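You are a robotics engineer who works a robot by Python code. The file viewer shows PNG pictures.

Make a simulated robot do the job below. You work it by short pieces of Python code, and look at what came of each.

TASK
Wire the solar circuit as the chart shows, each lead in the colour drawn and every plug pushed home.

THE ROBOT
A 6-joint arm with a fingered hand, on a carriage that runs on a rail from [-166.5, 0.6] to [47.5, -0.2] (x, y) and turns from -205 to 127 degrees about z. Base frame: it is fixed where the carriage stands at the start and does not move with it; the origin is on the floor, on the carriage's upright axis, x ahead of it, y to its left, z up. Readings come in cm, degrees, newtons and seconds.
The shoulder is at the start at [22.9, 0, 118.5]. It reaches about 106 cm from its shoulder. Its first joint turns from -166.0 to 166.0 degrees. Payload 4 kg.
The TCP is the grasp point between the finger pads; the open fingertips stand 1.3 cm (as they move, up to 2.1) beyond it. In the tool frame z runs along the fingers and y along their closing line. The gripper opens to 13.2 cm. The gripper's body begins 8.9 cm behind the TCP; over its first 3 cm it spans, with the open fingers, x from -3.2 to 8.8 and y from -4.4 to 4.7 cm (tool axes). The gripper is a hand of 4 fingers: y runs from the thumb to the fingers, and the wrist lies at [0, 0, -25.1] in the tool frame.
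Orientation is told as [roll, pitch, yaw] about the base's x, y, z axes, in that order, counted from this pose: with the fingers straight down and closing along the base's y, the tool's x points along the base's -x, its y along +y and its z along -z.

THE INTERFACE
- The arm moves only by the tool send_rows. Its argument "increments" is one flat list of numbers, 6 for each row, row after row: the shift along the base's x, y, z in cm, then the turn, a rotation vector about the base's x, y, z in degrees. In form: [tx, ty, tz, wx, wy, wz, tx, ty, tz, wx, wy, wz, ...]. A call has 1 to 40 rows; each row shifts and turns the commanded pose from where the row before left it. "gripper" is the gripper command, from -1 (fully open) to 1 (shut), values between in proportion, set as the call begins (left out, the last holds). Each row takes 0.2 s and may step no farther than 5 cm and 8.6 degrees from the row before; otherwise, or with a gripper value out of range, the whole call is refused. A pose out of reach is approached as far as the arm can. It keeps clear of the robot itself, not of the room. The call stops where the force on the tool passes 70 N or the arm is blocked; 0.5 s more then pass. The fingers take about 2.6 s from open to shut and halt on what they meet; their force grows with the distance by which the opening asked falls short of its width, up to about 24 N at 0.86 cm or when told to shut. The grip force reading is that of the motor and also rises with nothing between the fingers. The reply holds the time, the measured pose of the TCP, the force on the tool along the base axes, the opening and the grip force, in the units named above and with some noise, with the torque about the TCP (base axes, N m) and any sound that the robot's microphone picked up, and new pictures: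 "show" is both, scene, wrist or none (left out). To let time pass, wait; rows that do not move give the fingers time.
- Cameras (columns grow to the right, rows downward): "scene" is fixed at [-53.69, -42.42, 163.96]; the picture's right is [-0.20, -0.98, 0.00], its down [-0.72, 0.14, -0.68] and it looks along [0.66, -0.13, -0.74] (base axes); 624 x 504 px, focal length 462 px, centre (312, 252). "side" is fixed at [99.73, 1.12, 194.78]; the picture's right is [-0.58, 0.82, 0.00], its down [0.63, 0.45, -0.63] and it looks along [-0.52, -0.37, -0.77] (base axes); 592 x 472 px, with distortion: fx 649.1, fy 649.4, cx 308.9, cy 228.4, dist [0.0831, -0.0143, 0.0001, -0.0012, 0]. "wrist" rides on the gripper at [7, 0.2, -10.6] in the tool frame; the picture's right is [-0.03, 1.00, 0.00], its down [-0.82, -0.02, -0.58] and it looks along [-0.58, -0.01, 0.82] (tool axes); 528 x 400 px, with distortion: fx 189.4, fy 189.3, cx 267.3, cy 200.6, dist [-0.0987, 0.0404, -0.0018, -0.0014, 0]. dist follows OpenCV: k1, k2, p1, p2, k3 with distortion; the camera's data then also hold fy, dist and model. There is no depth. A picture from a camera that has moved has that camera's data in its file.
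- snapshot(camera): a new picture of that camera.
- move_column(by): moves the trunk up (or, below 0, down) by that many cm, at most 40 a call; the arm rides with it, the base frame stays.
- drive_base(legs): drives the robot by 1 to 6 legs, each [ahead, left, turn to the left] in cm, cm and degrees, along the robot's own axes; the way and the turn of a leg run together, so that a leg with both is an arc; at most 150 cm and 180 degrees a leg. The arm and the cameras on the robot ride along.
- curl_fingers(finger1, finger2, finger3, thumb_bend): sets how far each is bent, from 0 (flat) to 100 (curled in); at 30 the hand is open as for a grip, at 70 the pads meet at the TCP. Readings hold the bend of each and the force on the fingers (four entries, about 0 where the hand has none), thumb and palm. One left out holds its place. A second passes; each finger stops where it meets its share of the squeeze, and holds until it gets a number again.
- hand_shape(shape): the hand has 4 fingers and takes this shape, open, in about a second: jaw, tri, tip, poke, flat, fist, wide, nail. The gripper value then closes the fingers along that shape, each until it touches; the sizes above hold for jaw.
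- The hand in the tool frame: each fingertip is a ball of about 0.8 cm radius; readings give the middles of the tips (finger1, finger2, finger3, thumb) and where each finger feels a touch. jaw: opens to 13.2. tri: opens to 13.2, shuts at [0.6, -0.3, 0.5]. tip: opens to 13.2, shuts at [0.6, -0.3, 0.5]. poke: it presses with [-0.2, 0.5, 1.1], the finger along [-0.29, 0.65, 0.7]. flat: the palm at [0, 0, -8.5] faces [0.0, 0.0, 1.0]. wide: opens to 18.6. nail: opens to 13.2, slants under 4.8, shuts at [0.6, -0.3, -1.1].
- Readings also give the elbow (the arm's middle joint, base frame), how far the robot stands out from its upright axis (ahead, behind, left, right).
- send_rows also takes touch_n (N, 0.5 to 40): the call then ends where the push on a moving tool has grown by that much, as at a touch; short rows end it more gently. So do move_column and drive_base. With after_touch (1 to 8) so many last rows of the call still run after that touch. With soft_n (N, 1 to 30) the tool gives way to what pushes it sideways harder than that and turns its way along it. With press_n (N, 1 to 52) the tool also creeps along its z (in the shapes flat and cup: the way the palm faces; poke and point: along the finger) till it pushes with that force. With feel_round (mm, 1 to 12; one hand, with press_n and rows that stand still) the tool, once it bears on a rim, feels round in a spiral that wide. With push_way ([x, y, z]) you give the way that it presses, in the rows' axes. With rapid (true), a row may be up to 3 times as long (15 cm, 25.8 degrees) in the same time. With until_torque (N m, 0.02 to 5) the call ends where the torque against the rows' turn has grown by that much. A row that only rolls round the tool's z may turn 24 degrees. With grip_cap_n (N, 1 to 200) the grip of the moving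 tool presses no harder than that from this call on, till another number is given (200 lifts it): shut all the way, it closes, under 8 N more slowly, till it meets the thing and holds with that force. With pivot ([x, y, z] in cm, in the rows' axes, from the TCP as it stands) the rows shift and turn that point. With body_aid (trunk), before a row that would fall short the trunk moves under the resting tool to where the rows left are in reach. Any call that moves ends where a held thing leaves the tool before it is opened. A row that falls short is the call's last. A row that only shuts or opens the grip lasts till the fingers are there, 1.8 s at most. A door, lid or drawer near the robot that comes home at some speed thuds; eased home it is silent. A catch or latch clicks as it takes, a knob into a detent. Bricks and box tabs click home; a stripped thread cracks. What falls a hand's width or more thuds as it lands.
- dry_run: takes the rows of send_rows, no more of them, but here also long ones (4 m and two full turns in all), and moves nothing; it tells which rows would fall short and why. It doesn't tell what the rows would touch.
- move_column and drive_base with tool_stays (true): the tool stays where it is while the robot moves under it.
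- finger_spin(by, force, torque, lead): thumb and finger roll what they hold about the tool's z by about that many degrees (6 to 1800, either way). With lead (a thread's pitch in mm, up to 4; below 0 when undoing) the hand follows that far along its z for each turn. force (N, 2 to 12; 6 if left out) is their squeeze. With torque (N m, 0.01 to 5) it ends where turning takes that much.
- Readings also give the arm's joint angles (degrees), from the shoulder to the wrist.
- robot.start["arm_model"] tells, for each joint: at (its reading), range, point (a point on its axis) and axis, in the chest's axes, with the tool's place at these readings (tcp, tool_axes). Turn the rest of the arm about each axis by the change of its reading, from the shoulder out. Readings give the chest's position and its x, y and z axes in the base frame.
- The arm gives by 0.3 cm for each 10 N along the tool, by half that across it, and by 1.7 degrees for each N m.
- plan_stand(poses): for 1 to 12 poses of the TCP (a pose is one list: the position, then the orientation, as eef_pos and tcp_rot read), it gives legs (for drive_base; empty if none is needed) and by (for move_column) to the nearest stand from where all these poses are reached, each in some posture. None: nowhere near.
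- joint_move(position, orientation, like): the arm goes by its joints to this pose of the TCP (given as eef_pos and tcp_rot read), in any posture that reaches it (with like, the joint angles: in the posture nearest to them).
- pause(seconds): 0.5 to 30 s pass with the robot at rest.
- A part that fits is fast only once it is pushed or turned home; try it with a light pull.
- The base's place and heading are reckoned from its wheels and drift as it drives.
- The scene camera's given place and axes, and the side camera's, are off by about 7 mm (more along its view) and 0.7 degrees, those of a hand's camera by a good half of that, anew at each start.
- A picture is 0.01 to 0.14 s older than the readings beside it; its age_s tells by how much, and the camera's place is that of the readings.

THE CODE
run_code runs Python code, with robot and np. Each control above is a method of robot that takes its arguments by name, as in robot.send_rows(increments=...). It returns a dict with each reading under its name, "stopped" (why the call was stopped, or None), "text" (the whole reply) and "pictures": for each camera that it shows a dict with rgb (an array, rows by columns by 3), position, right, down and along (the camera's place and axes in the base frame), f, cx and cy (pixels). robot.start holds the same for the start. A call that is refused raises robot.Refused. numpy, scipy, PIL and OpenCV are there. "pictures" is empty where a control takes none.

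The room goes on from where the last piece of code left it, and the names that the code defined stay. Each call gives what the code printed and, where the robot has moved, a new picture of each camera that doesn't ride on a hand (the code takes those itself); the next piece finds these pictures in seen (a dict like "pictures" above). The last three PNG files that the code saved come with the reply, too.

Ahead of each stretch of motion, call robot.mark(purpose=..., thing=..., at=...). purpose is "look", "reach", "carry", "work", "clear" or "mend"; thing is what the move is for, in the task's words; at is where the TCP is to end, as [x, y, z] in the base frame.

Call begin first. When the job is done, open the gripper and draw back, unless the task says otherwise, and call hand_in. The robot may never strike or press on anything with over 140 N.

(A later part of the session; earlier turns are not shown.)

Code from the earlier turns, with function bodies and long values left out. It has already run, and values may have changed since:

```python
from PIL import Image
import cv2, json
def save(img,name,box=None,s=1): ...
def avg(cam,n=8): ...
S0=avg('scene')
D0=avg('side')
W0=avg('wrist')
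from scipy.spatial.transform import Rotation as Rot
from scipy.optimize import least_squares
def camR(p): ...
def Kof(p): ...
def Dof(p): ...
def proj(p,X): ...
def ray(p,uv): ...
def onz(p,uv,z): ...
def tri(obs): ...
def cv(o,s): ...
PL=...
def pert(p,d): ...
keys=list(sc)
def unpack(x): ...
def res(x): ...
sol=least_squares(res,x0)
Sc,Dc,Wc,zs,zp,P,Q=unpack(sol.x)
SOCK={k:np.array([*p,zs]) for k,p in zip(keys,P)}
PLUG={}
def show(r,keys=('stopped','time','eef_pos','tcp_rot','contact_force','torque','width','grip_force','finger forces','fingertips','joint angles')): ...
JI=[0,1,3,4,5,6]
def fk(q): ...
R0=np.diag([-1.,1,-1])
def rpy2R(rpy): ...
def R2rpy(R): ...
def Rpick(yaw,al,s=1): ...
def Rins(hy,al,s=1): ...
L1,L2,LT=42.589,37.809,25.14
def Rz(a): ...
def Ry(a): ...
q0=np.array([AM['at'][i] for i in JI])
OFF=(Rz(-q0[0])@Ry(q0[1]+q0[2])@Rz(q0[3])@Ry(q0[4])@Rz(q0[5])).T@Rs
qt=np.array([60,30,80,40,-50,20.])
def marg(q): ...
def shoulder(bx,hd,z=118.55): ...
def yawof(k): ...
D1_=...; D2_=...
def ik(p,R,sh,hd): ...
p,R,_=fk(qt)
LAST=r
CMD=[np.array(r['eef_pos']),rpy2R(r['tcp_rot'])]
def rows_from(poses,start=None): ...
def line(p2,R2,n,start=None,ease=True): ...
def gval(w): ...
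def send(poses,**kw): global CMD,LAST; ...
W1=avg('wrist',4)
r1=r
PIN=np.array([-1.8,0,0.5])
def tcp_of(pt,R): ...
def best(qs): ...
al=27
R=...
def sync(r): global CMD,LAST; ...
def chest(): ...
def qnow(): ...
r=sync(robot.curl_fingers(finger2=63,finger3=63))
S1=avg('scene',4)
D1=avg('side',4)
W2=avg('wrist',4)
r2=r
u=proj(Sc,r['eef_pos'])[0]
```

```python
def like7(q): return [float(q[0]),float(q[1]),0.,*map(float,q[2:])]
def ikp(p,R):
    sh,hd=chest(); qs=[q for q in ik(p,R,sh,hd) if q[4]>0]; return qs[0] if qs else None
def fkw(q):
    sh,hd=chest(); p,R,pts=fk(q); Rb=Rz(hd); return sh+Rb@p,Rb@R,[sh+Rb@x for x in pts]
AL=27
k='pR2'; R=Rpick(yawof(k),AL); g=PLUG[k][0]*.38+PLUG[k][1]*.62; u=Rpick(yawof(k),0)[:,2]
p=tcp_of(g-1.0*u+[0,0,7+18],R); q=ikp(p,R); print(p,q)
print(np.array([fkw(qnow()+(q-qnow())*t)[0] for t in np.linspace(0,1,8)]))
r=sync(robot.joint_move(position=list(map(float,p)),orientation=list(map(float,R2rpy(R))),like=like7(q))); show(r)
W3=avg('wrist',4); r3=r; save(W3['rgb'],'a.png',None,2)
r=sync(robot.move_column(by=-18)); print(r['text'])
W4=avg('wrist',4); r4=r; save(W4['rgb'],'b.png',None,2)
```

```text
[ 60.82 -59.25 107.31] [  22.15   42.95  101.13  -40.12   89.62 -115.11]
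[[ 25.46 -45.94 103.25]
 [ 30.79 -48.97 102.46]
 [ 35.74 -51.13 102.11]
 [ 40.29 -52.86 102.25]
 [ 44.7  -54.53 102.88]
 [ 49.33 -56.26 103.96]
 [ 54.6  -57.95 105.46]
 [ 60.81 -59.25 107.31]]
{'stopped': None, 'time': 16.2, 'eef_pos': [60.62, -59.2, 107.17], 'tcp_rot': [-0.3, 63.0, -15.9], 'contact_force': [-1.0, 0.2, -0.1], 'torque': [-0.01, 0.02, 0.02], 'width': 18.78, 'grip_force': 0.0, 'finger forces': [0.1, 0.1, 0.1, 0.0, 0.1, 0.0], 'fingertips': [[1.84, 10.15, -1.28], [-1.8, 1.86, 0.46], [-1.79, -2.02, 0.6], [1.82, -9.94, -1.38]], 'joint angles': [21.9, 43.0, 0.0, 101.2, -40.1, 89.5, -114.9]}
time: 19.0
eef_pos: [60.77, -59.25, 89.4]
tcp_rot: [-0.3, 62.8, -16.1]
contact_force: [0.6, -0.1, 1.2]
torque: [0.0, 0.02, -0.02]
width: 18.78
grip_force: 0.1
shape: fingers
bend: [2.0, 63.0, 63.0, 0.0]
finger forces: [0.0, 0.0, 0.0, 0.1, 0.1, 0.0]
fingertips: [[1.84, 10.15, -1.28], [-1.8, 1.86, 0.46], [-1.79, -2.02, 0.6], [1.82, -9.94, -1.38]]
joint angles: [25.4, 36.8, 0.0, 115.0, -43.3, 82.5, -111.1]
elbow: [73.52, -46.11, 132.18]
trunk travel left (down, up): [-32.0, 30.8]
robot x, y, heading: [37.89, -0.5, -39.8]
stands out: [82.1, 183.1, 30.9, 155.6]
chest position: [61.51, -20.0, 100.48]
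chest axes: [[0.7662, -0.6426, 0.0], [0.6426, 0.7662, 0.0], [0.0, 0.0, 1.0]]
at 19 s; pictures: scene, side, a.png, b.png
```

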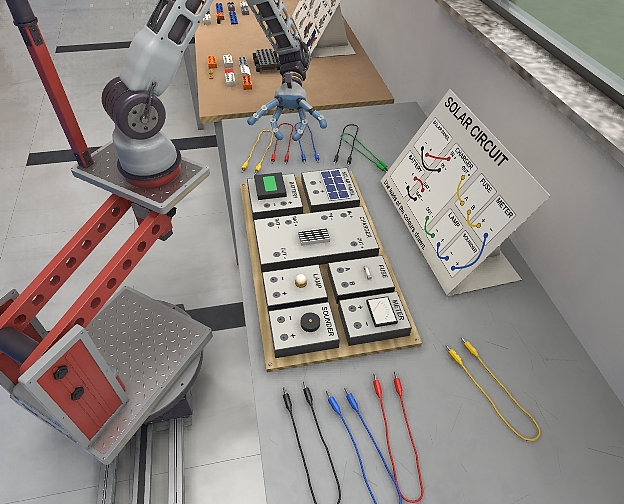

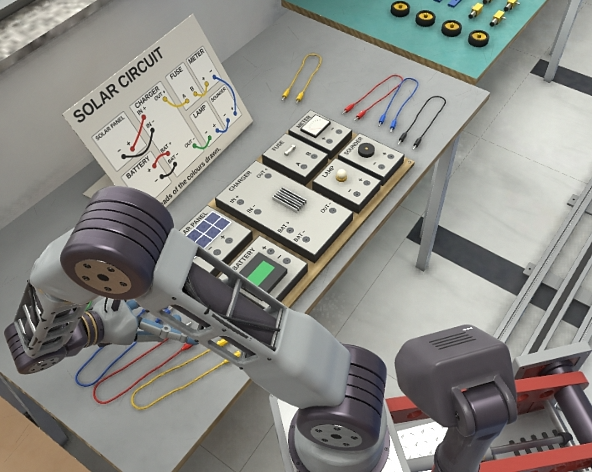

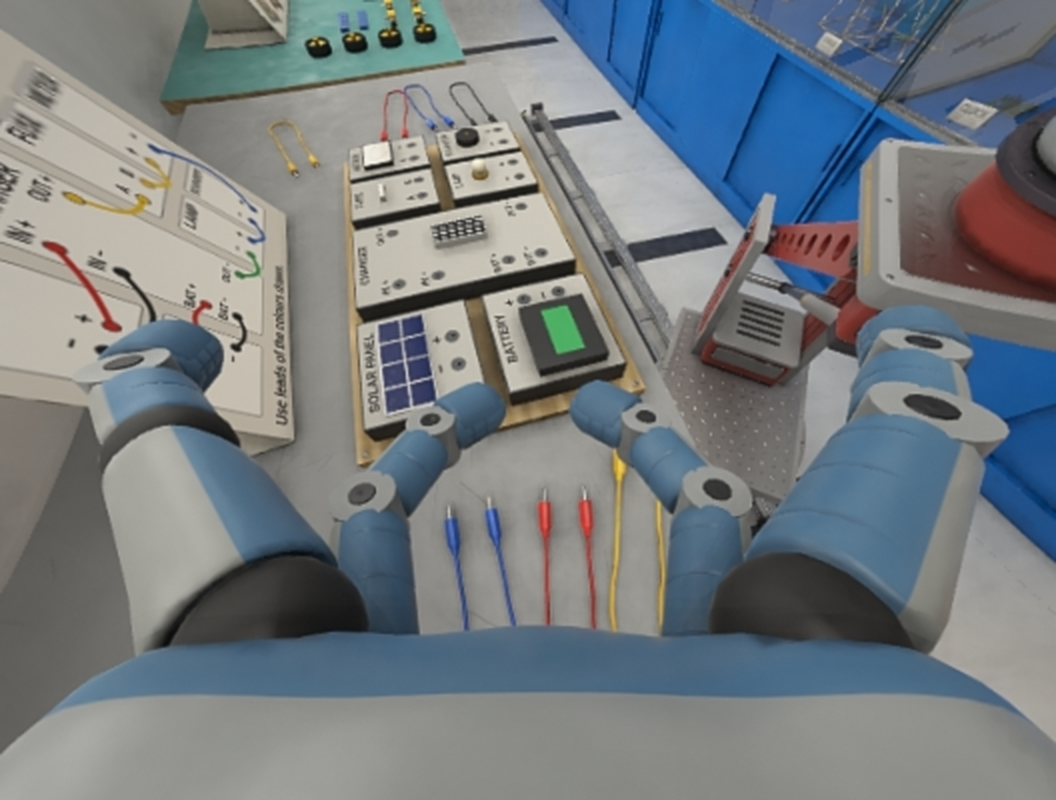

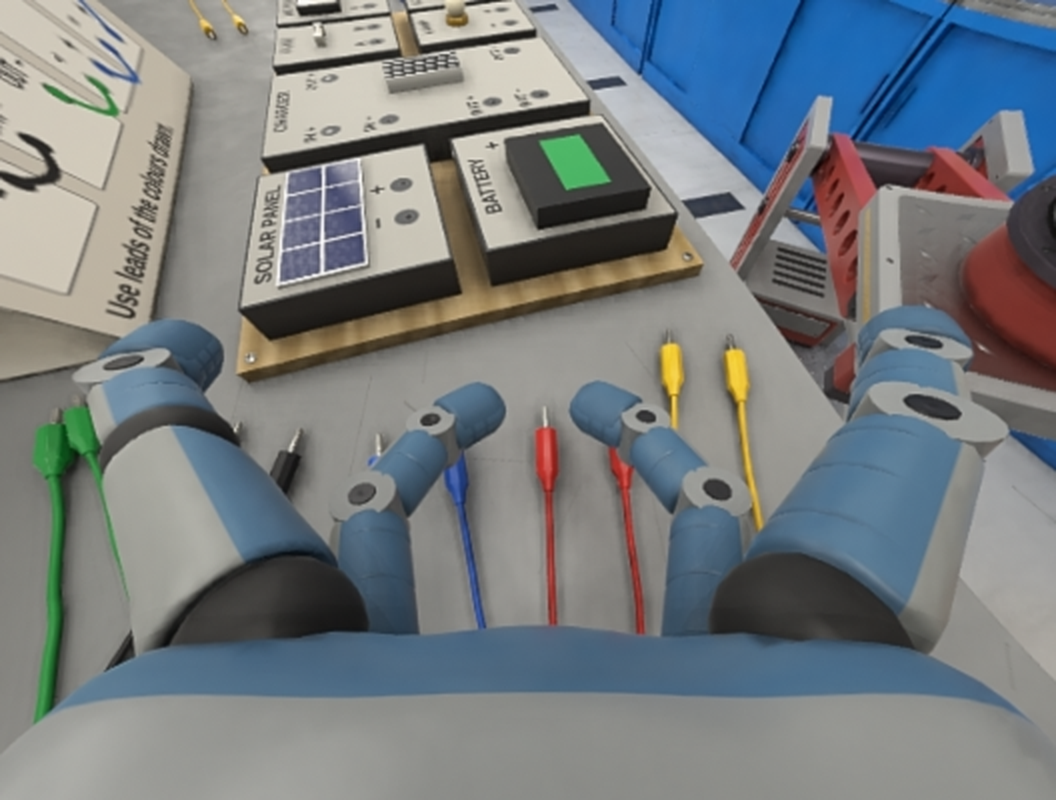

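```python
def rect(p,c,half,ppc,z=None,ex=(1,0,0),ey=(0,1,0)):
    n=int(2*half*ppc); g=(np.arange(n)+.5)/ppc-half
    X=np.array(c,float)+g[None,:,None]*np.array(ex)-g[:,None,None]*np.array(ey)
    uv=proj(p,X.reshape(-1,3)).reshape(n,n,2).astype(np.float32)
    return cv2.remap(p['rgb'],uv[...,0],uv[...,1],cv2.INTER_CUBIC)
from PIL import ImageDraw
VW=[(W0,robot.start,0),(W1,r1,0),(W2,r2,1),(W3,r3,1),(W4,r4,1)]
rowsI=[]
for w,rr,b in VW:
    rowsI.append(np.hstack([rect(w,SOCK[k],2,16) for k in SOCK]))
im=Image.fromarray(np.vstack(rowsI)); print(list(SOCK)); im.save('a.png')
save(W1['rgb'],'b.png',(190,0,260,70),12)
save(W4['rgb'],'c.png',(240,180,320,260),12)
```

```text
['S-', 'S+', 'B-', 'B+', 'CB-', 'CB+', 'IN-', 'IN+', 'O+', 'O-', 'FA', 'FB', 'L-', 'L+', 'M+', 'M-', 'N-', 'N+']
at 19 s; pictures: a.png, b.png, c.png
```

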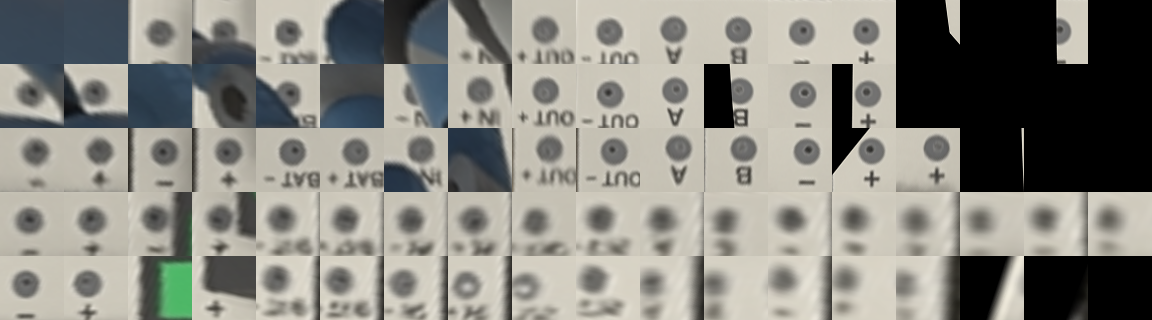

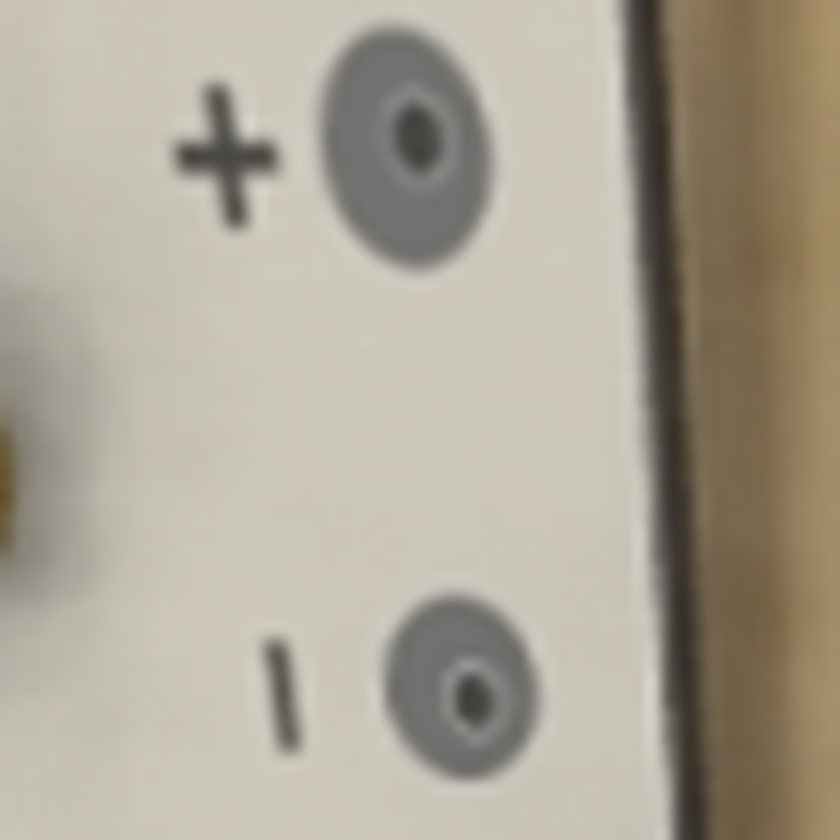

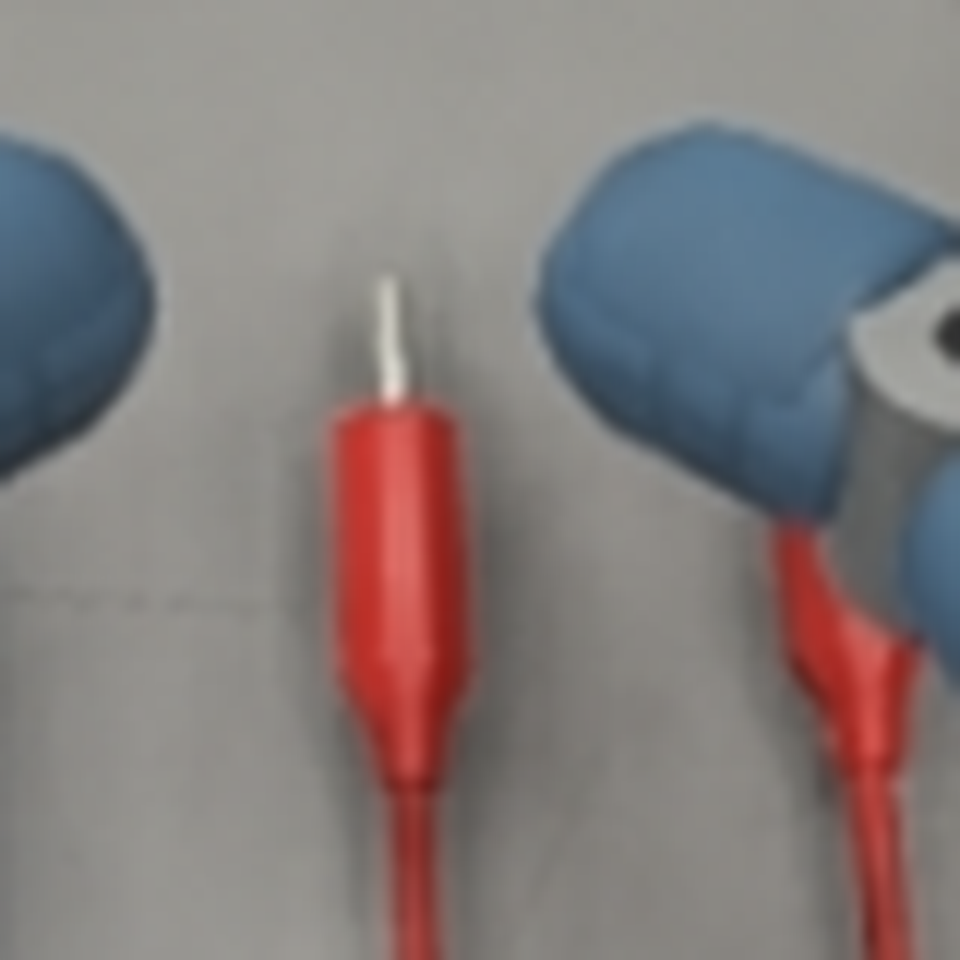

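```python
ks=['L+','L-','FA','FB','O-','O+','CB-']
im=np.vstack([np.hstack([rect(w,SOCK[k],1.6,50) for k in ks]) for w in (W0,W1,W2,Sc,Dc)])
im=np.clip((im.astype(float)-50)*1.6,0,255).astype(np.uint8)
Image.fromarray(im).save('a.png')
for w in (W0,W1,W2): print(w['position'])
```

```text
[  7.77 -34.22 114.44]
[ 12.46 -43.05 113.71]
[ 19.8  -41.02 113.81]
at 19 s; pictures: a.png
```

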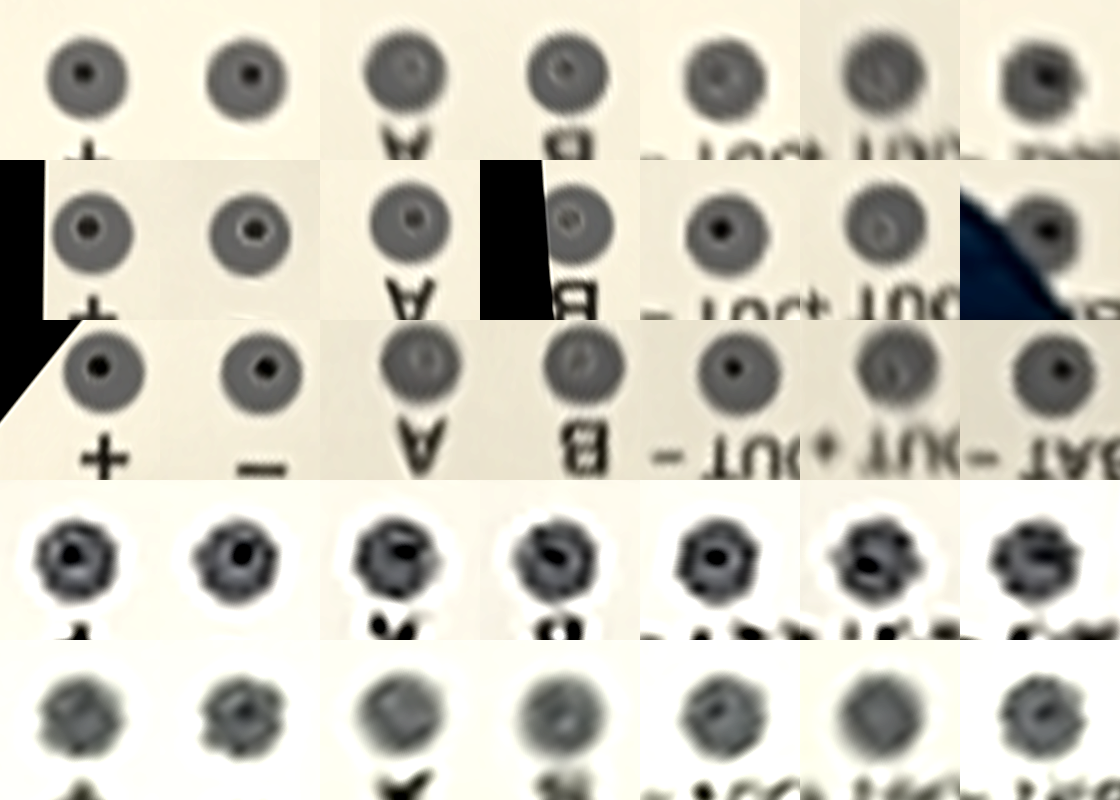

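```python
from scipy.ndimage import map_coordinates, gaussian_filter
RD=0.81
def gray(p):
    if 'g' not in p: p['g']=p['rgb'].astype(np.float32).mean(2)
    return p['g']
def samp(p,X):
    uv=proj(p,X.reshape(-1,3)); return map_coordinates(gray(p),[uv[:,1],uv[:,0]],order=3,mode='nearest').reshape(X.shape[:-1])
def disc(p,c,search=0.8):
    """centre of the printed disc on the plane z=c[2]; returns point, quality"""
    uv=proj(p,c)[0]; H,Wd=p['rgb'].shape[:2]
    if not(6<uv[0]<Wd-6 and 6<uv[1]<H-6) or (np.array(c)-p['position'])@p['along']<0.4*np.linalg.norm(np.array(c)-p['position']): return None
    ppc=20; half=1.4+search; im=rect(p,c,half,ppc).astype(np.float32).mean(2)
    g=(np.arange(44)+.5)/ppc-1.1; rr=np.hypot(g[:,None],g[None]); T=np.clip((rr-RD)/.2,-.5,.5).astype(np.float32)
    m=cv2.matchTemplate(im,T,cv2.TM_CCOEFF_NORMED); iy,ix=np.unravel_index(m.argmax(),m.shape)
    if m.max()<.72: return None
    c=np.array(c,float)+[(ix+22)/ppc-half,half-(iy+22)/ppc,0]
    th=np.linspace(0,2*np.pi,48,endpoint=False); rs=np.linspace(.5,1.15,40); dirs=np.c_[np.cos(th),np.sin(th),0*th]
    for it in range(3):
        v=samp(p,c+dirs[:,None,:]*rs[None,:,None]); lo=np.median(v[:,:4]); hi=np.median(v[:,-4:]); mid=(lo+hi)/2
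        if hi-lo<25: return None
        e=[];ok=[]
        for i in range(48):
            j=np.where((v[i,:-1]<mid)&(v[i,1:]>=mid))[0]
            if len(j) and v[i,-1]>hi-.3*(hi-lo) and abs(v[i,0]-lo)<.45*(hi-lo):
                j=j[0]; e.append(rs[j]+(mid-v[i,j])/(v[i,j+1]-v[i,j])*(rs[1]-rs[0])); ok.append(i)
        if len(ok)<34: return None
        e=np.array(e); Am=np.c_[np.cos(th[ok]),np.sin(th[ok]),np.ones(len(ok))]
        s=least_squares(lambda x:Am@x-e,[0,0,RD],loss='soft_l1',f_scale=.02); c=c+[s.x[0],s.x[1],0]
    return c,float(np.std(s.fun)),float(s.x[2]),len(ok)
CAMT0=None
def toolpose(rr): return np.array(rr['eef_pos']),rpy2R(rr['tcp_rot'])
for w,rr,b in VW:
    p,R=toolpose(rr); print(R.T@(w['position']-p), Rot.from_matrix(R.T@camR(w)).as_rotvec(degrees=True))
OBS=[]
for i,(w,rr,b) in enumerate(VW):
    o={}
    for k in SOCK:
        d=disc(w,SOCK[k])
        if d and d[1]<.06: o[k]=proj(w,d[0])[0]
    OBS.append(o); print(i,list(o))
FIX=[]
for c in (Sc,Dc):
    o={}
    for k in SOCK:
        d=disc(c,SOCK[k],.4)
        if d: o[k]=proj(c,d[0])[0]
    FIX.append(o); print(len(o))
```

```text
[  6.89   0.13 -10.83] [-27.3  -28.1   88.36]
[  6.92   0.2  -10.57] [-27.3  -28.2   88.38]
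[  6.92   0.37 -10.7 ] [-27.29 -27.97  88.47]
[  7.03   0.15 -10.8 ] [-27.35 -28.1   88.29]
[  6.95   0.22 -10.73] [-27.1  -28.2   88.23]
0 ['B-', 'CB-', 'O+', 'O-', 'FA', 'FB', 'L-', 'L+']
1 ['S+', 'IN+', 'O+', 'O-', 'FA', 'L-', 'L+']
2 ['S-', 'S+', 'B-', 'B+', 'CB-', 'CB+', 'IN-', 'O+', 'O-', 'FA', 'FB', 'L-', 'M+']
3 ['S-', 'S+', 'B-', 'B+', 'CB-', 'CB+', 'IN-', 'IN+', 'O+', 'O-', 'FA', 'FB', 'L-', 'L+', 'M+', 'M-', 'N-', 'N+']
4 ['S-', 'S+', 'CB-', 'CB+', 'IN-', 'IN+', 'O+', 'O-', 'FA', 'L-', 'L+']
18
18
at 19 s; pictures: none, as the robot has not moved
```

```python
p,R=toolpose(LAST)
for i in range(8):
    s=robot.snapshot(camera='wrist'); w=s['pictures']['wrist']
    print(R.T@(w['position']-p), Rot.from_matrix(R.T@camR(w)).as_rotvec(degrees=True), w['age_s'], np.abs(w['rgb'].astype(float)-W4['rgb']).mean())
print(s['text'],s['taken'])
```

```text
[  6.95   0.22 -10.73] [-27.1  -28.2   88.23] 0.028 8.265189393939394
[  6.95   0.22 -10.73] [-27.1  -28.2   88.23] 0.028 15.929761679292929
[  6.95   0.22 -10.73] [-27.1  -28.2   88.23] 0.028 6.041900252525252
[  6.95   0.22 -10.73] [-27.1  -28.2   88.23] 0.028 6.220691287878788
[  6.95   0.22 -10.73] [-27.1  -28.2   88.23] 0.028 2.4874147727272726
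[  6.95   0.22 -10.73] [-27.1  -28.2   88.23] 0.028 10.184005681818181
[  6.95   0.22 -10.73] [-27.1  -28.2   88.23] 0.028 6.997039141414142
[  6.95   0.22 -10.73] [-27.1  -28.2   88.23] 0.028 4.811377840909091
taken
at 19 s; pictures: none, as the robot has not moved
```

```python
HE0=(np.array([6.95,.21,-10.7]),Rot.from_rotvec([-27.27,-28.11,88.35],degrees=True).as_matrix())
def setpose(w,pos,R):
    q=dict(w); q['position']=pos; q['right'],q['down'],q['along']=R.T; return q
def wcam(w,rr,he,mode,base=(0,0,0,0),dv=np.zeros(6)):
    if mode=='tool':
        p,R=toolpose(rr); pos=p+R@HE0[0]; Rc=R@HE0[1]
    else: pos=np.array(w['position']); Rc=camR(w); R=Rc@HE0[1].T
    pos=pos+R@he[:3]+dv[:3]; Rc=Rot.from_rotvec(dv[3:],degrees=True).as_matrix()@Rc@Rot.from_rotvec(he[3:6],degrees=True).as_matrix()
    b=np.array([*rr['robot x, y, heading'][:2],0]); Q=Rz(base[2])
    return setpose(w,Q@(pos-b)+b+[base[0],base[1],0],Q@Rc)
def BA(mode,sp,sr,verbose=True):
    nv=len(VW); nb=max(b for _,_,b in VW)
    def un(x): return x[:6],x[6:18],x[18],x[19:55].reshape(-1,2),np.vstack([np.zeros(3),x[55:55+3*nb].reshape(-1,3)]),x[55+3*nb:].reshape(-1,6)
    def f(x):
        he,fc,z,P,Bs,DV=un(x); X={k:np.array([*p,z]) for k,p in zip(keys,P)}; r=[]
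        for (w,rr,b),o,dv in zip(VW,OBS,DV):
            if o: c=wcam(w,rr,he,mode,Bs[b],dv); r.append(((proj(c,[X[k] for k in o])-np.array(list(o.values())))/.1).ravel())
        for c,o,d in zip((S0,D0),FIX,(fc[:6],fc[6:])):
            r.append(((proj(pert(c,d),[X[k] for k in o])-np.array(list(o.values())))/.12).ravel())
        r+=[he[:3]/.35,he[3:]/.35,fc/np.tile([.7,.7,.7,.5,.5,.5],2),(Bs[1:]/[.5,.5,.5]).ravel(),(DV/[sp,sp,sp,sr,sr,sr]).ravel()]
        return np.concatenate(r)
    x0=np.r_[np.zeros(6),sol.x[:12],zs,np.ravel([SOCK[k][:2] for k in keys]),np.zeros(3*nb+6*nv)]
    s=least_squares(f,x0,loss='soft_l1',f_scale=2); he,fc,z,P,Bs,DV=un(s.x); sd_=np.sqrt(np.diag(np.linalg.inv(s.jac.T@s.jac)))
    if verbose: print(mode,sp,'cost',round(s.cost,1),'n',len(s.fun),'he',he,'+-',sd_[:6],'z',round(z,2),round(sd_[18],2),'base',Bs[1:].ravel()); print(DV)
    return he,fc,z,P,Bs,DV
for mode in('tool','cam'):
    for sp,sr in((.01,.02),(.08,.08)): out=BA(mode,sp,sr)
```

```text
tool 0.01 cost 36.9 n 237 he [-0.26 -0.01 -0.32 -0.    0.14 -0.46] +- [0.06 0.26 0.11 0.03 0.03 0.05] z 84.36 0.09 base [-0.01 -0.04 -0.01]
[[-0.   -0.    0.01 -0.02  0.    0.01]
 [ 0.    0.   -0.   -0.   -0.01 -0.01]
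 [ 0.    0.   -0.01  0.02 -0.    0.  ]
 [ 0.01  0.   -0.    0.01 -0.03 -0.06]
 [-0.01 -0.    0.   -0.01  0.02  0.05]]
tool 0.08 cost 17.5 n 237 he [-0.33  0.06 -0.25  0.03  0.16 -0.33] +- [0.11 0.27 0.16 0.05 0.05 0.09] z 84.31 0.12 base [-0.08 -0.04 -0.01]
[[-0.01  0.    0.06  0.01 -0.01  0.03]
 [ 0.    0.   -0.01 -0.01 -0.01 -0.04]
 [ 0.02  0.03 -0.01  0.04  0.03  0.  ]
 [ 0.05 -0.01  0.03  0.   -0.1  -0.05]
 [-0.07 -0.01 -0.08  0.    0.05  0.09]]
cam 0.01 cost 48.8 n 237 he [-0.47  0.06 -0.45  0.06  0.25 -0.15] +- [0.07 0.26 0.11 0.03 0.03 0.04] z 84.36 0.09 base [-0.14 -0.12 -0.  ]
[[ 0.    0.01 -0.01  0.06  0.    0.01]
 [-0.   -0.01  0.01 -0.1  -0.01 -0.  ]
 [-0.   -0.01 -0.   -0.02  0.05  0.01]
 [ 0.02  0.   -0.    0.   -0.03 -0.02]
 [-0.01  0.01  0.01  0.    0.02 -0.03]]
cam 0.08 cost 17.1 n 237 he [-0.43  0.09 -0.32  0.05  0.18 -0.26] +- [0.11 0.27 0.17 0.05 0.05 0.09] z 84.34 0.12 base [-0.08 -0.09 -0.05]
[[-0.01  0.03 -0.05  0.02 -0.    0.01]
 [-0.   -0.02  0.07 -0.03  0.01 -0.  ]
 [-0.02 -0.05 -0.01 -0.04  0.08  0.06]
 [ 0.07  0.04  0.01 -0.02 -0.04 -0.03]
 [-0.05  0.01 -0.02  0.01  0.01 -0.07]]
at 19 s; pictures: none, as the robot has not moved
```

```python
def tproj(he,Xt):
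    c=setpose(W4,HE0[0]+he[:3],HE0[1]@Rot.from_rotvec(he[3:6],degrees=True).as_matrix()); return proj(c,Xt)
EXTRA=lambda he: [(tproj(he,[-1.8,-0.08,0.53])[0,0]-268.3)/.4]
def BA(mode='tool',sp=.04,sr=.05,verbose=True):
    nv=len(VW); nb=max(b for _,_,b in VW)
    def un(x): return x[:6],x[6:18],x[18],x[19:55].reshape(-1,2),np.vstack([np.zeros(3),x[55:55+3*nb].reshape(-1,3)]),x[55+3*nb:].reshape(-1,6)
    def f(x):
        he,fc,z,P,Bs,DV=un(x); X={k:np.array([*p,z]) for k,p in zip(keys,P)}; r=[]
        for (w,rr,b),o,dv in zip(VW,OBS,DV):
            if o: c=wcam(w,rr,he,mode,Bs[b],dv); r.append(((proj(c,[X[k] for k in o])-np.array(list(o.values())))/.1).ravel())
        for c,o,d in zip((S0,D0),FIX,(fc[:6],fc[6:])):
            r.append(((proj(pert(c,d),[X[k] for k in o])-np.array(list(o.values())))/.12).ravel())
        r+=[he[:3]/.35,he[3:]/.35,fc/np.tile([.7,.7,.7,.5,.5,.5],2),(Bs[1:]/[.5,.5,.5]).ravel(),(DV/[sp,sp,sp,sr,sr,sr]).ravel(),EXTRA(he)]
        return np.concatenate(r)
    x0=np.r_[np.zeros(6),sol.x[:12],zs,np.ravel([SOCK[k][:2] for k in keys]),np.zeros(3*nb+6*nv)]
    s=least_squares(f,x0,loss='soft_l1',f_scale=2); he,fc,z,P,Bs,DV=un(s.x); sd_=np.sqrt(np.diag(np.linalg.inv(s.jac.T@s.jac)))
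    if verbose: print('cost',round(s.cost,1),'n',len(s.fun),'he',he,'+-',sd_[:6],'z',round(z,2),round(sd_[18],2),'base',Bs[1:].ravel())
    return he,fc,z,P,Bs,DV
def applyBA(out):
    global HE,Sc,Dc,ZS,SOCK,BASES
    HE,fc,ZS,P,BASES,DV=out; Sc=pert(S0,fc[:6]); Dc=pert(D0,fc[6:]); SOCK={k:np.array([*p,ZS]) for k,p in zip(keys,P)}
applyBA(BA())
def cam(w,rr): return wcam(w,rr,HE,'tool')
for k in SOCK: print(k,SOCK[k],end='; ')
print()
print([ (k,tri([(Sc,PL[k][1]),(Dc,PL[k][3])])[0]) for k in ('pR1','pR2','nR1','nY1')])
PM=dict(rb=.6,Lb=2.4,Lt=1.1,Lp=1.4,rt=.24)
def silh(c,F,u,m):
    """outline points (3d) of body+taper; F = centre of the body's front, u = toward the pin"""
    v=c['position']-(F-u*m['Lb']/2); a=v-(v@u)*u; dist=np.linalg.norm(a); a/=dist; b=np.cross(u,a); pts=[]; inn=[]
    def ring(s,r,th): return F-u*s+r*(np.cos(th)*a+np.sin(th)*b)
    t0=np.arccos(m['rb']/dist)
    for sg in(1,-1):
        for s in np.linspace(.2,m['Lb']-.15,9): pts.append(ring(s,m['rb'],sg*t0)); inn.append(F-u*s)
        for f in (.25,.45,.65,.85):
            s=m['Lb']+f*m['Lt']; pts.append(ring(s,m['rb']+(m['rt']-m['rb'])*f,sg*t0)); inn.append(F-u*(s-.15))
    front_seen=(c['position']-F)@u>0
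    for th in np.radians([-55,-42,-30,30,42,55]):
        pts.append(ring(0,m['rb'],th)); inn.append(pts[-1]-u*.3)
    return np.array(pts),np.array(inn)
def edges(c,pts,inn,rng,col):
    P=proj(c,pts); n=P-proj(c,inn); n/=np.linalg.norm(n,axis=1)[:,None]
    ts=np.arange(-rng-1.5,rng+1.51,.125); S=P[:,None]+n[:,None]*ts[None,:,None]
    v=map_coordinates(member(c,col),[S[...,1],S[...,0]],order=3,mode='nearest'); g=-(v[:,8:]-v[:,:-8]); tt=ts[4:-4]
    g=np.where(np.abs(tt)<=rng,g,-9); j=g.argmax(1); w=g[np.arange(len(g)),j]; out=[]
    for i in range(len(g)):
        lo,hi=max(j[i]-6,0),min(j[i]+7,len(tt)); gg=np.clip(g[i,lo:hi]-.5*w[i],0,None); out.append((gg*tt[lo:hi]).sum()/(gg.sum()+1e-9))
    return P+n*np.array(out)[:,None],n,w
def member(c,col):
    key='m'+col
    if key not in c:
        I=c['rgb'].astype(np.float32); r,g,b=I[...,0],I[...,1],I[...,2]; s=r+g+b+30
        c[key]={'R':(r-(g+b)/2)/s/.45,'G':(g-(r+b)/2)/s/.3,'B':(b-(r+g)/2)/s/.35,'Y':((r+g)/2-b)/s/.35,'K':-np.log(s/3)/1.0}[col]
    return c[key]
def fitplug(cams,par,x0,col,prior=None,m=None,rngs=(4,2.5,1.5,1.2),sig=.3):
    x=np.array(x0,float)
    for rng in rngs:
        E=[]
        for c in cams:
            F,u,mm=par(x); E.append(edges(c,*silh(c,F,u,mm),rng,col))
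        def f(x):
            F,u,mm=par(x); r=[]
            for c,(Q,n,w) in zip(cams,E):
                r.append(((proj(c,silh(c,F,u,mm)[0])-Q)*n).sum(1)*np.clip(w/.25,0,1)/sig)
            if prior: r.append(prior(x))
            return np.concatenate(r)
        s=least_squares(f,x,loss='cauchy',f_scale=1.5,diff_step=None); x=s.x
    return x,s
def overlay(c,F,u,m,name=None,half=40,s=10,extra=()):
    u0=proj(c,F-u*.8)[0]; x0,y0=int(u0[0]-half),int(u0[1]-half)
    im=Image.fromarray(c['rgb']).crop((x0,y0,x0+2*half,y0+2*half)).resize((2*half*s,2*half*s),Image.BICUBIC); d=ImageDraw.Draw(im)
    def dot(X,col,r=2):
        for q in (proj(c,X)-[x0-.5,y0-.5])*s: d.ellipse([q[0]-r,q[1]-r,q[0]+r,q[1]+r],fill=col)
    dot(silh(c,F,u,m)[0],(0,255,255)); dot([F+u*m['Lp'],F-u*(m['Lb']+m['Lt'])],(255,0,255),3)
    for X in extra: dot(X,(0,255,0),2)
    if name: im.save(name)
    return im
def uof(yaw,pitch=0): y,p=np.radians([yaw,pitch]); return np.array([np.cos(y)*np.cos(p),np.sin(y)*np.cos(p),np.sin(p)])
c3,c4=cam(W3,r3),cam(W4,r4)
F0=onz(c4,(240+395/12-.5,180+420/12-.5),80.7)[0]
par=lambda x:(x[:3],uof(x[3]),dict(PM,rb=x[4],Lb=x[5],Lt=x[6]))
x,s=fitplug([c3,c4],par,[*F0,164,.6,2.4,1.1],'R',prior=lambda x:np.array([(x[2]-80.7)/.15])); print(x,s.cost)
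print('tip',onz(c4,(240+387/12-.5,180+270/12-.5),x[2])[0],'rear',onz(c4,(240+412/12-.5,180+785/12-.5),x[2])[0])
overlay(c4,*par(x),'a.png');
```

```text
cost 22.7 n 238 he [-0.37 -0.16 -0.17  0.02  0.15 -0.39] +- [0.08 0.03 0.13 0.04 0.04 0.07] z 84.26 0.07 base [ 0.07 -0.04 -0.01]
S- [ 43.13 -63.43  84.26]; S+ [ 39.24 -63.42  84.26]; B- [ 36.36 -50.    84.26]; B+ [ 36.36 -54.27  84.26]; CB- [ 29.24 -50.03  84.26]; CB+ [ 29.23 -54.38  84.26]; IN- [ 29.2  -63.48  84.26]; IN+ [ 29.2  -68.44  84.26]; O+ [ 19.04 -68.4   84.26]; O- [ 19.1  -49.99  84.26]; FA [ 11.71 -63.3   84.26]; FB [  7.49 -63.29  84.26]; L- [ 11.76 -48.26  84.26]; L+ [  7.52 -48.24  84.26]; M+ [  1.   -63.27  84.26]; M- [ -3.24 -63.27  84.26]; N- [  1.04 -48.22  84.26]; N+ [ -3.2  -48.21  84.26]; 
[('pR1', array([ 63.35, -55.57,  80.58])), ('pR2', array([ 62.44, -59.45,  80.51])), ('nR1', array([-17.65, -64.14,  80.71])), ('nY1', array([-14.03, -82.16,  80.7 ]))]
[ 58.86 -58.43  79.75 165.49   0.58   2.35   1.03] 21.033866848080418
tip [ 57.15 -57.97  79.75] rear [ 62.26 -59.27  79.75]
at 19 s; pictures: a.png
```

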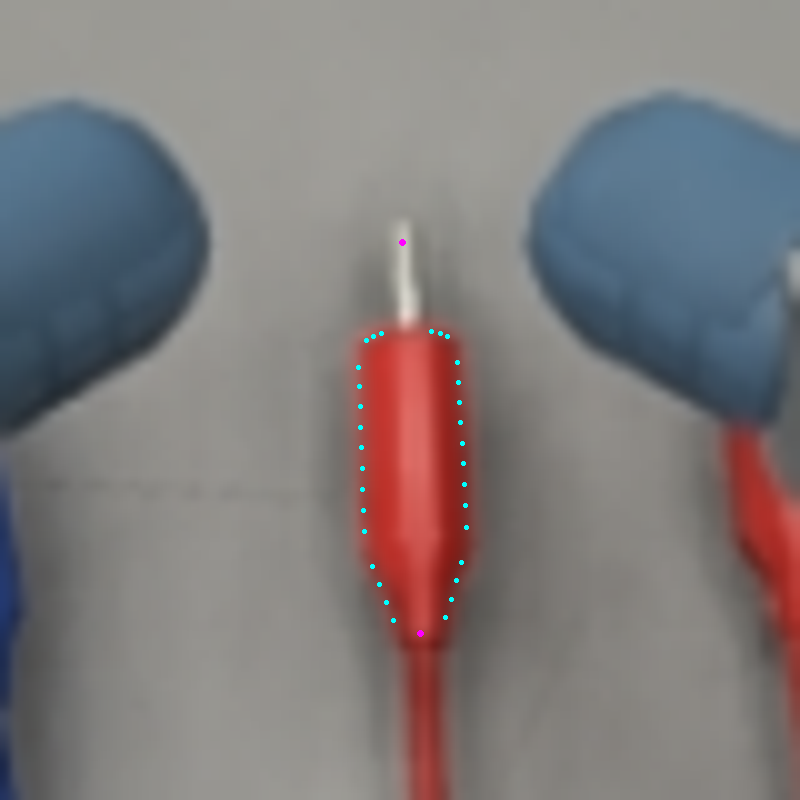

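```python
from scipy.ndimage import spline_filter
CV={'R':[1,-.9,-.5],'G':[-1,.55,-.5],'B':[-.8,-.45,.9],'Y':[.5,.35,-1.],'K':[-.4,-.4,-.4]}
def member(c,col):
    key='l'+col
    if key not in c:
        I=c['rgb'].astype(np.float32); c[key]=(I@np.array(CV[col],np.float32))/np.median(I.mean(2))*1.1
    return c[key]
c3,c4=cam(W3,r3),cam(W4,r4)
par=lambda x:(x[:3],uof(x[3]),dict(PM,rb=x[4],Lb=x[5],Lt=x[6]))
x,s=fitplug([c3,c4],par,[*F0,164,.6,2.4,1.1],'R'); print(x,s.cost)
x,s=fitplug([c4],par,[*F0,164,.6,2.4,1.1],'R',prior=lambda x:np.array([(x[2]-80.55)/.01])); print(x,s.cost)
print('tip',onz(c4,(240+387/12-.5,180+270/12-.5),x[2])[0],'rear',onz(c4,(240+412/12-.5,180+785/12-.5),x[2])[0])
overlay(c4,*par(x),'a.png');
xs,s=fitplug([c3,c4,Dc,Sc],par,x,'R',rngs=(2,1.5,1.2)); print(xs,s.cost)
for nm,(ua,ub) in {'screw1':((367,456),(251,357)),'screw2':((638,384),(687,257))}.items():
    print(nm,tri([(c3,np.array(ua)/2-.5),(c4,np.array(ub)/2-.5)]))
```

```text
[ 58.83 -58.41  79.7  165.33   0.6    2.33   1.14] 19.402125321639698
[ 59.19 -58.5   80.55 165.31   0.58   2.28   0.99] 2.358281521623597
tip [ 57.54 -58.09  80.55] rear [ 62.46 -59.34  80.55]
[ 59.17 -58.54  80.65 165.84   0.58   2.27   1.02] 47.39508467259531
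screw1 (array([ 49.62, -74.86,  81.78]), [0.0055815147588256986, 0.005581514758820176])
screw2 (array([ 49.23, -44.61,  81.04]), [0.054449374117895834, 0.05444937411787981])
at 19 s; pictures: a.png
```

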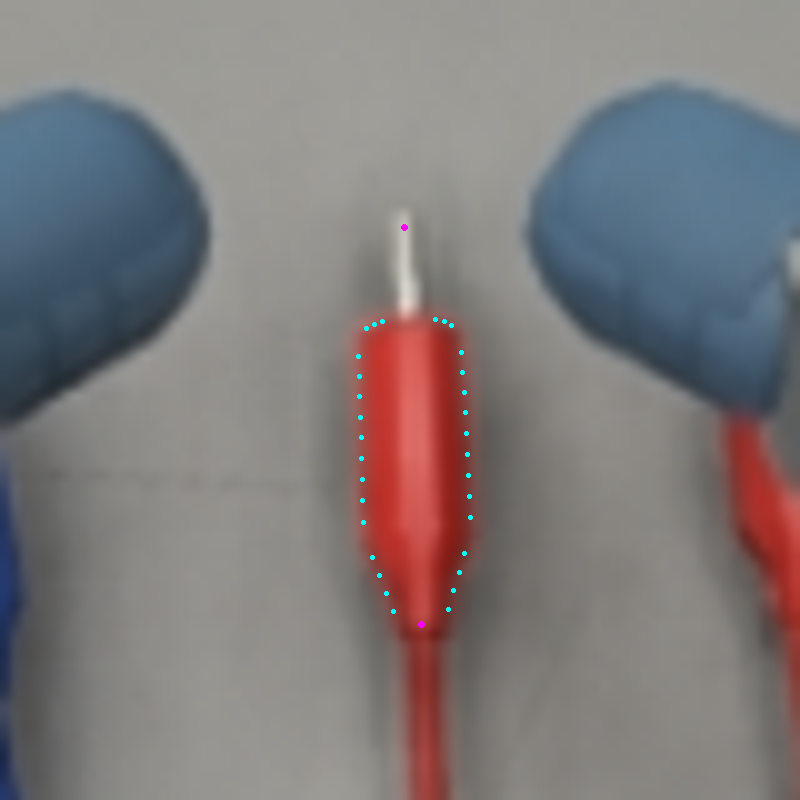

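```python
PM=dict(rb=.585,Lb=2.29,Lt=1.0,Lp=1.6,rt=.24); ZP=80.62
PIN=np.array([-1.8,-0.08,0.53]); GR=1.6
par=lambda x:(np.array([x[0],x[1],ZP]),uof(x[2]),PM)
x,s=fitplug([c4],par,[59.2,-58.5,165.3],'R'); print(x,s.cost)
F,u,_=par(x); R=Rpick(x[2],AL); g=F-u*GR; g[2]=80.85
robot.mark(purpose='reach',thing='first plug of the red lead',at=list(map(float,tcp_of(g,R))))
a=line(tcp_of(g+[0,0,1.2],R),R,4)
r=send(a); show(r)
W5=avg('wrist',4); r5=r; c5=cam(W5,r5)
x,s=fitplug([c5],par,x,'R'); print(x,s.cost); overlay(c5,*par(x),'a.png',half=50,s=8)
print(CMD[0],R2rpy(CMD[1]))
```

```text
[ 59.21 -58.51 165.35] 3.2956757436112065
{'stopped': None, 'time': 20.1, 'eef_pos': [60.42, -58.77, 83.83], 'tcp_rot': [0.6, 63.3, -14.0], 'contact_force': [0.1, -0.5, -1.0], 'torque': [0.0, -0.02, 0.0], 'width': 18.78, 'grip_force': 0.1, 'finger forces': [0.1, 0.1, 0.0, 0.0, 0.0, 0.0], 'fingertips': [[1.84, 10.15, -1.28], [-1.8, 1.86, 0.46], [-1.79, -2.02, 0.6], [1.82, -9.94, -1.38]], 'joint angles': [25.0, 42.9, 0.0, 116.1, -44.8, 77.5, -106.7]}
[ 59.1  -58.6  165.64] 3.6330021045322725
[ 60.45 -58.75  83.89] [  0.    63.   -14.65]
at 20 s; pictures: scene, side, a.png
```

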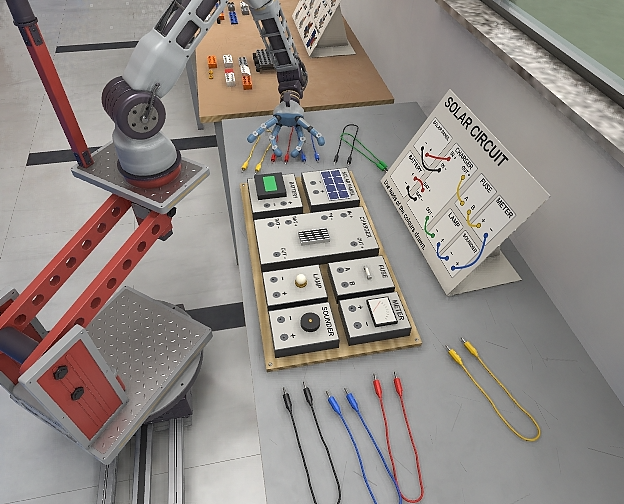

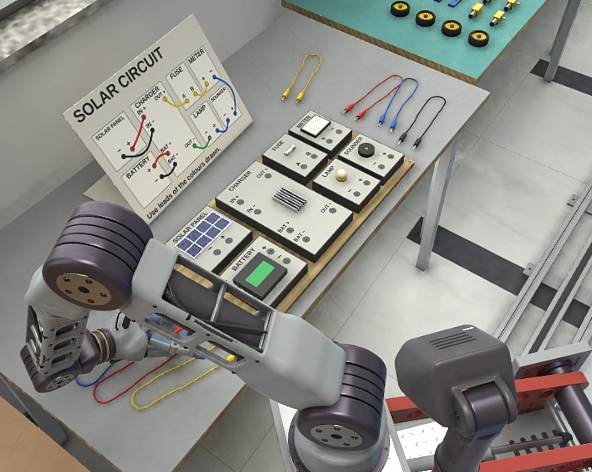

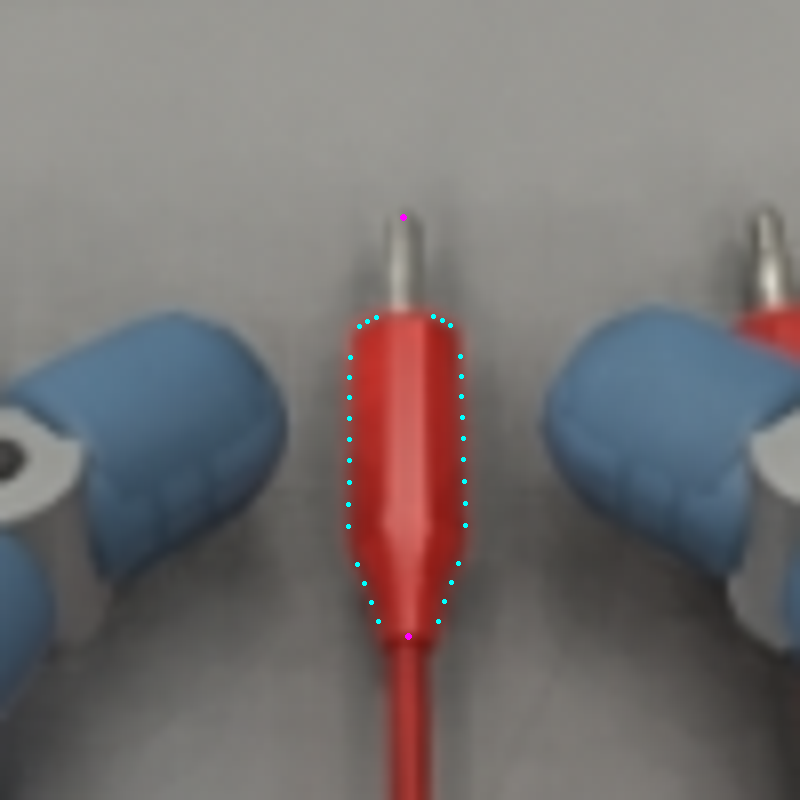

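```python
r=robot.curl_fingers(finger2=65,finger3=65); LAST=r; show(r)
ft=np.array(r['fingertips']); PIN=(ft[1]+ft[2])/2; print(PIN)
F,u,_=par(x); R=Rpick(x[2],AL); g=F-u*GR-R[:,1]*.05; g[2]=80.55
r=send(line(tcp_of(g,R),R,6,ease=False),touch_n=2.5); print(r['text'])
p,Rm=toolpose(r); print('pinch',p+Rm@PIN)
W6=avg('wrist',4); r6=r; c6=cam(W6,r6)
x6,s=fitplug([c6],par,x,'R'); print(x6,s.cost); overlay(c6,*par(x6),'a.png',half=70,s=6)
```

```text
{'stopped': None, 'time': 21.0, 'eef_pos': [60.42, -58.78, 83.86], 'tcp_rot': [0.4, 63.1, -14.0], 'contact_force': [0.2, 0.3, 0.7], 'torque': [-0.01, 0.0, -0.02], 'width': 18.78, 'grip_force': 0.1, 'finger forces': [0.1, 0.0, 0.1, 0.0, 0.1, 0.0], 'fingertips': [[1.84, 10.15, -1.28], [-1.74, 1.7, 0.52], [-1.85, -1.57, 0.6], [1.82, -9.94, -1.38]], 'joint angles': [25.1, 42.8, 0.0, 116.1, -44.7, 77.4, -106.7]}
[-1.79  0.06  0.56]
time: 22.8
eef_pos: [60.32, -58.93, 82.7]
tcp_rot: [0.4, 63.3, -14.0]
contact_force: [-0.2, 0.4, -0.4]
torque: [0.01, 0.04, 0.01]
width: 18.78
grip_force: 0.1
shape: fingers
bend: [2.0, 65.0, 65.0, 0.0]
finger forces: [0.0, 0.3, 0.1, 0.0, 0.1, 0.1]
fingertips: [[1.84, 10.15, -1.28], [-1.87, 1.66, 0.5], [-1.76, -1.67, 0.53], [1.82, -9.94, -1.38]]
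joint angles: [25.2, 44.4, 0.0, 115.6, -45.3, 76.6, -106.0]
elbow: [75.21, -49.43, 128.21]
joints allow a turn about the tool's z of: [270.0, -60.0]
trunk travel left (down, up): [-32.0, 30.8]
robot x, y, heading: [37.89, -0.5, -39.8]
stands out: [81.6, 183.1, 30.9, 155.6]
chest position: [61.52, -20.0, 100.48]
chest axes: [[0.7662, -0.6426, 0.0], [0.6426, 0.7662, 0.0], [0.0, 0.0, 1.0]]
stopped in row 6: the force on the tool changed by as much as was asked; the commanded pose now lies on the row's line, as far along as the tool got
pinch [ 60.63 -58.94  80.84]
[ 59.1  -58.47 165.27] 3.471789227506101
at 23 s; pictures: scene, side, a.png
```

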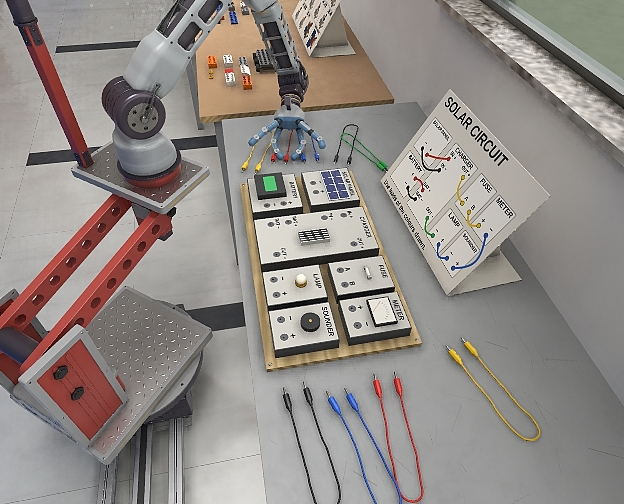

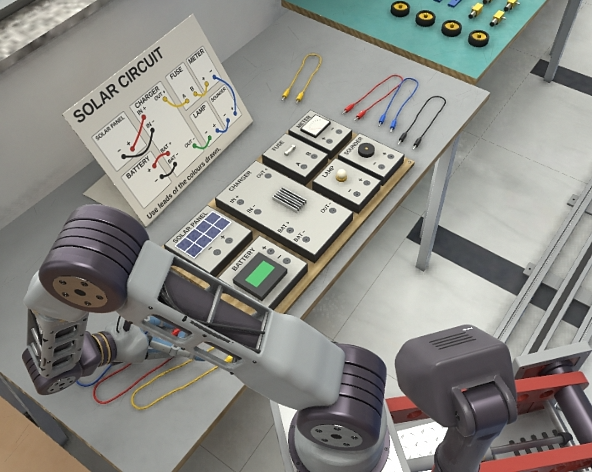

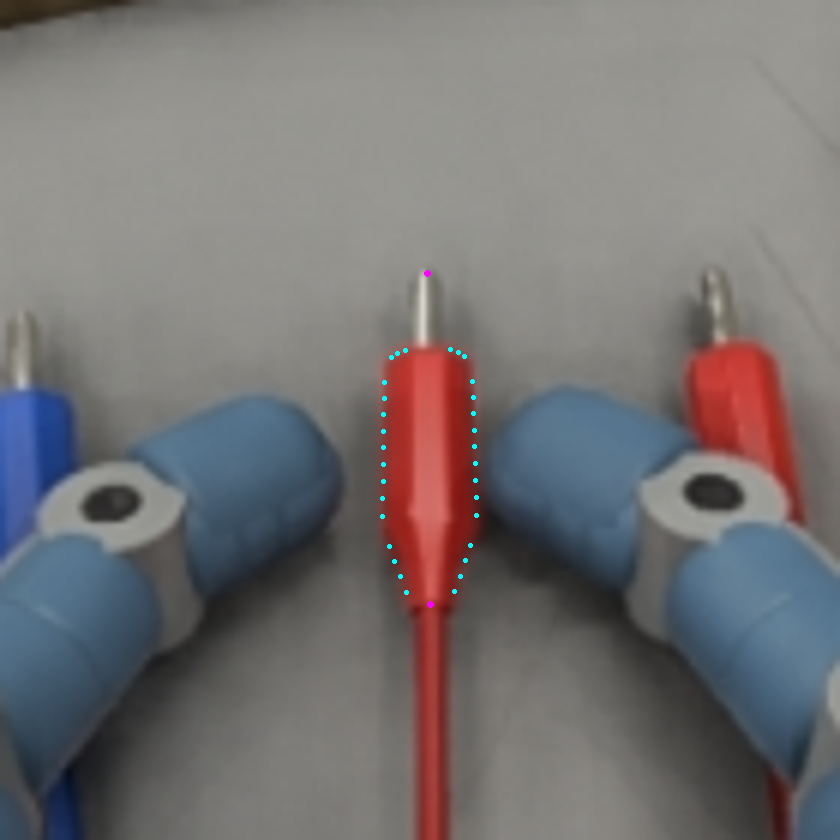

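```python
PIN=np.array([-1.8,0,0.53])
robot.mark(purpose='reach',thing='first plug of the red lead',at=list(map(float,LAST['eef_pos'])))
r=robot.curl_fingers(finger2=80,finger3=80); LAST=r; print(r['text'])
W7=avg('wrist',4); r7=r; c7=cam(W7,r7)
x7,s=fitplug([c7],par,x6,'R'); print(x7,s.cost); overlay(c7,*par(x7),'a.png',half=70,s=6)
p,Rm=toolpose(r); F,u,_=par(x7); print('in hand',Rm.T@(F-p),Rm.T@u, 'rel pinch', Rm.T@(F-u*GR-p)-PIN)
```

```text
time: 23.6
eef_pos: [60.31, -58.93, 82.71]
tcp_rot: [0.4, 63.3, -14.0]
contact_force: [-0.3, 1.0, -0.3]
mean force: [0.12, -0.02, -0.22]
torque: [0.01, 0.0, 0.01]
width: 18.78
grip_force: 7.6
shape: fingers
bend: [2.0, 69.0, 69.0, 0.0]
finger forces: [0.0, 7.5, 7.5, 0.0, 0.1, 0.0]
fingertips: [[1.84, 10.15, -1.28], [-1.83, 1.08, 0.38], [-1.82, -1.08, 0.46], [1.82, -9.94, -1.38]]
touch: [-, [-1.87, 0.62, 0.38], [-1.94, -0.53, 0.37], -]
joint angles: [25.2, 44.4, 0.0, 115.6, -45.3, 76.6, -106.0]
elbow: [75.21, -49.43, 128.21]
trunk travel left (down, up): [-32.0, 30.8]
robot x, y, heading: [37.89, -0.5, -39.8]
stands out: [81.6, 183.1, 30.9, 155.6]
chest position: [61.52, -20.0, 100.48]
chest axes: [[0.7662, -0.6426, 0.0], [0.6426, 0.7662, 0.0], [0.0, 0.0, 1.0]]
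[ 59.14 -58.73 167.18] 15.703584522814568
in hand [-1.34 -0.1   1.99] [ 0.45 -0.03  0.89] rel pinch [-0.25 -0.06  0.04]
at 24 s; pictures: scene, side, a.png
```

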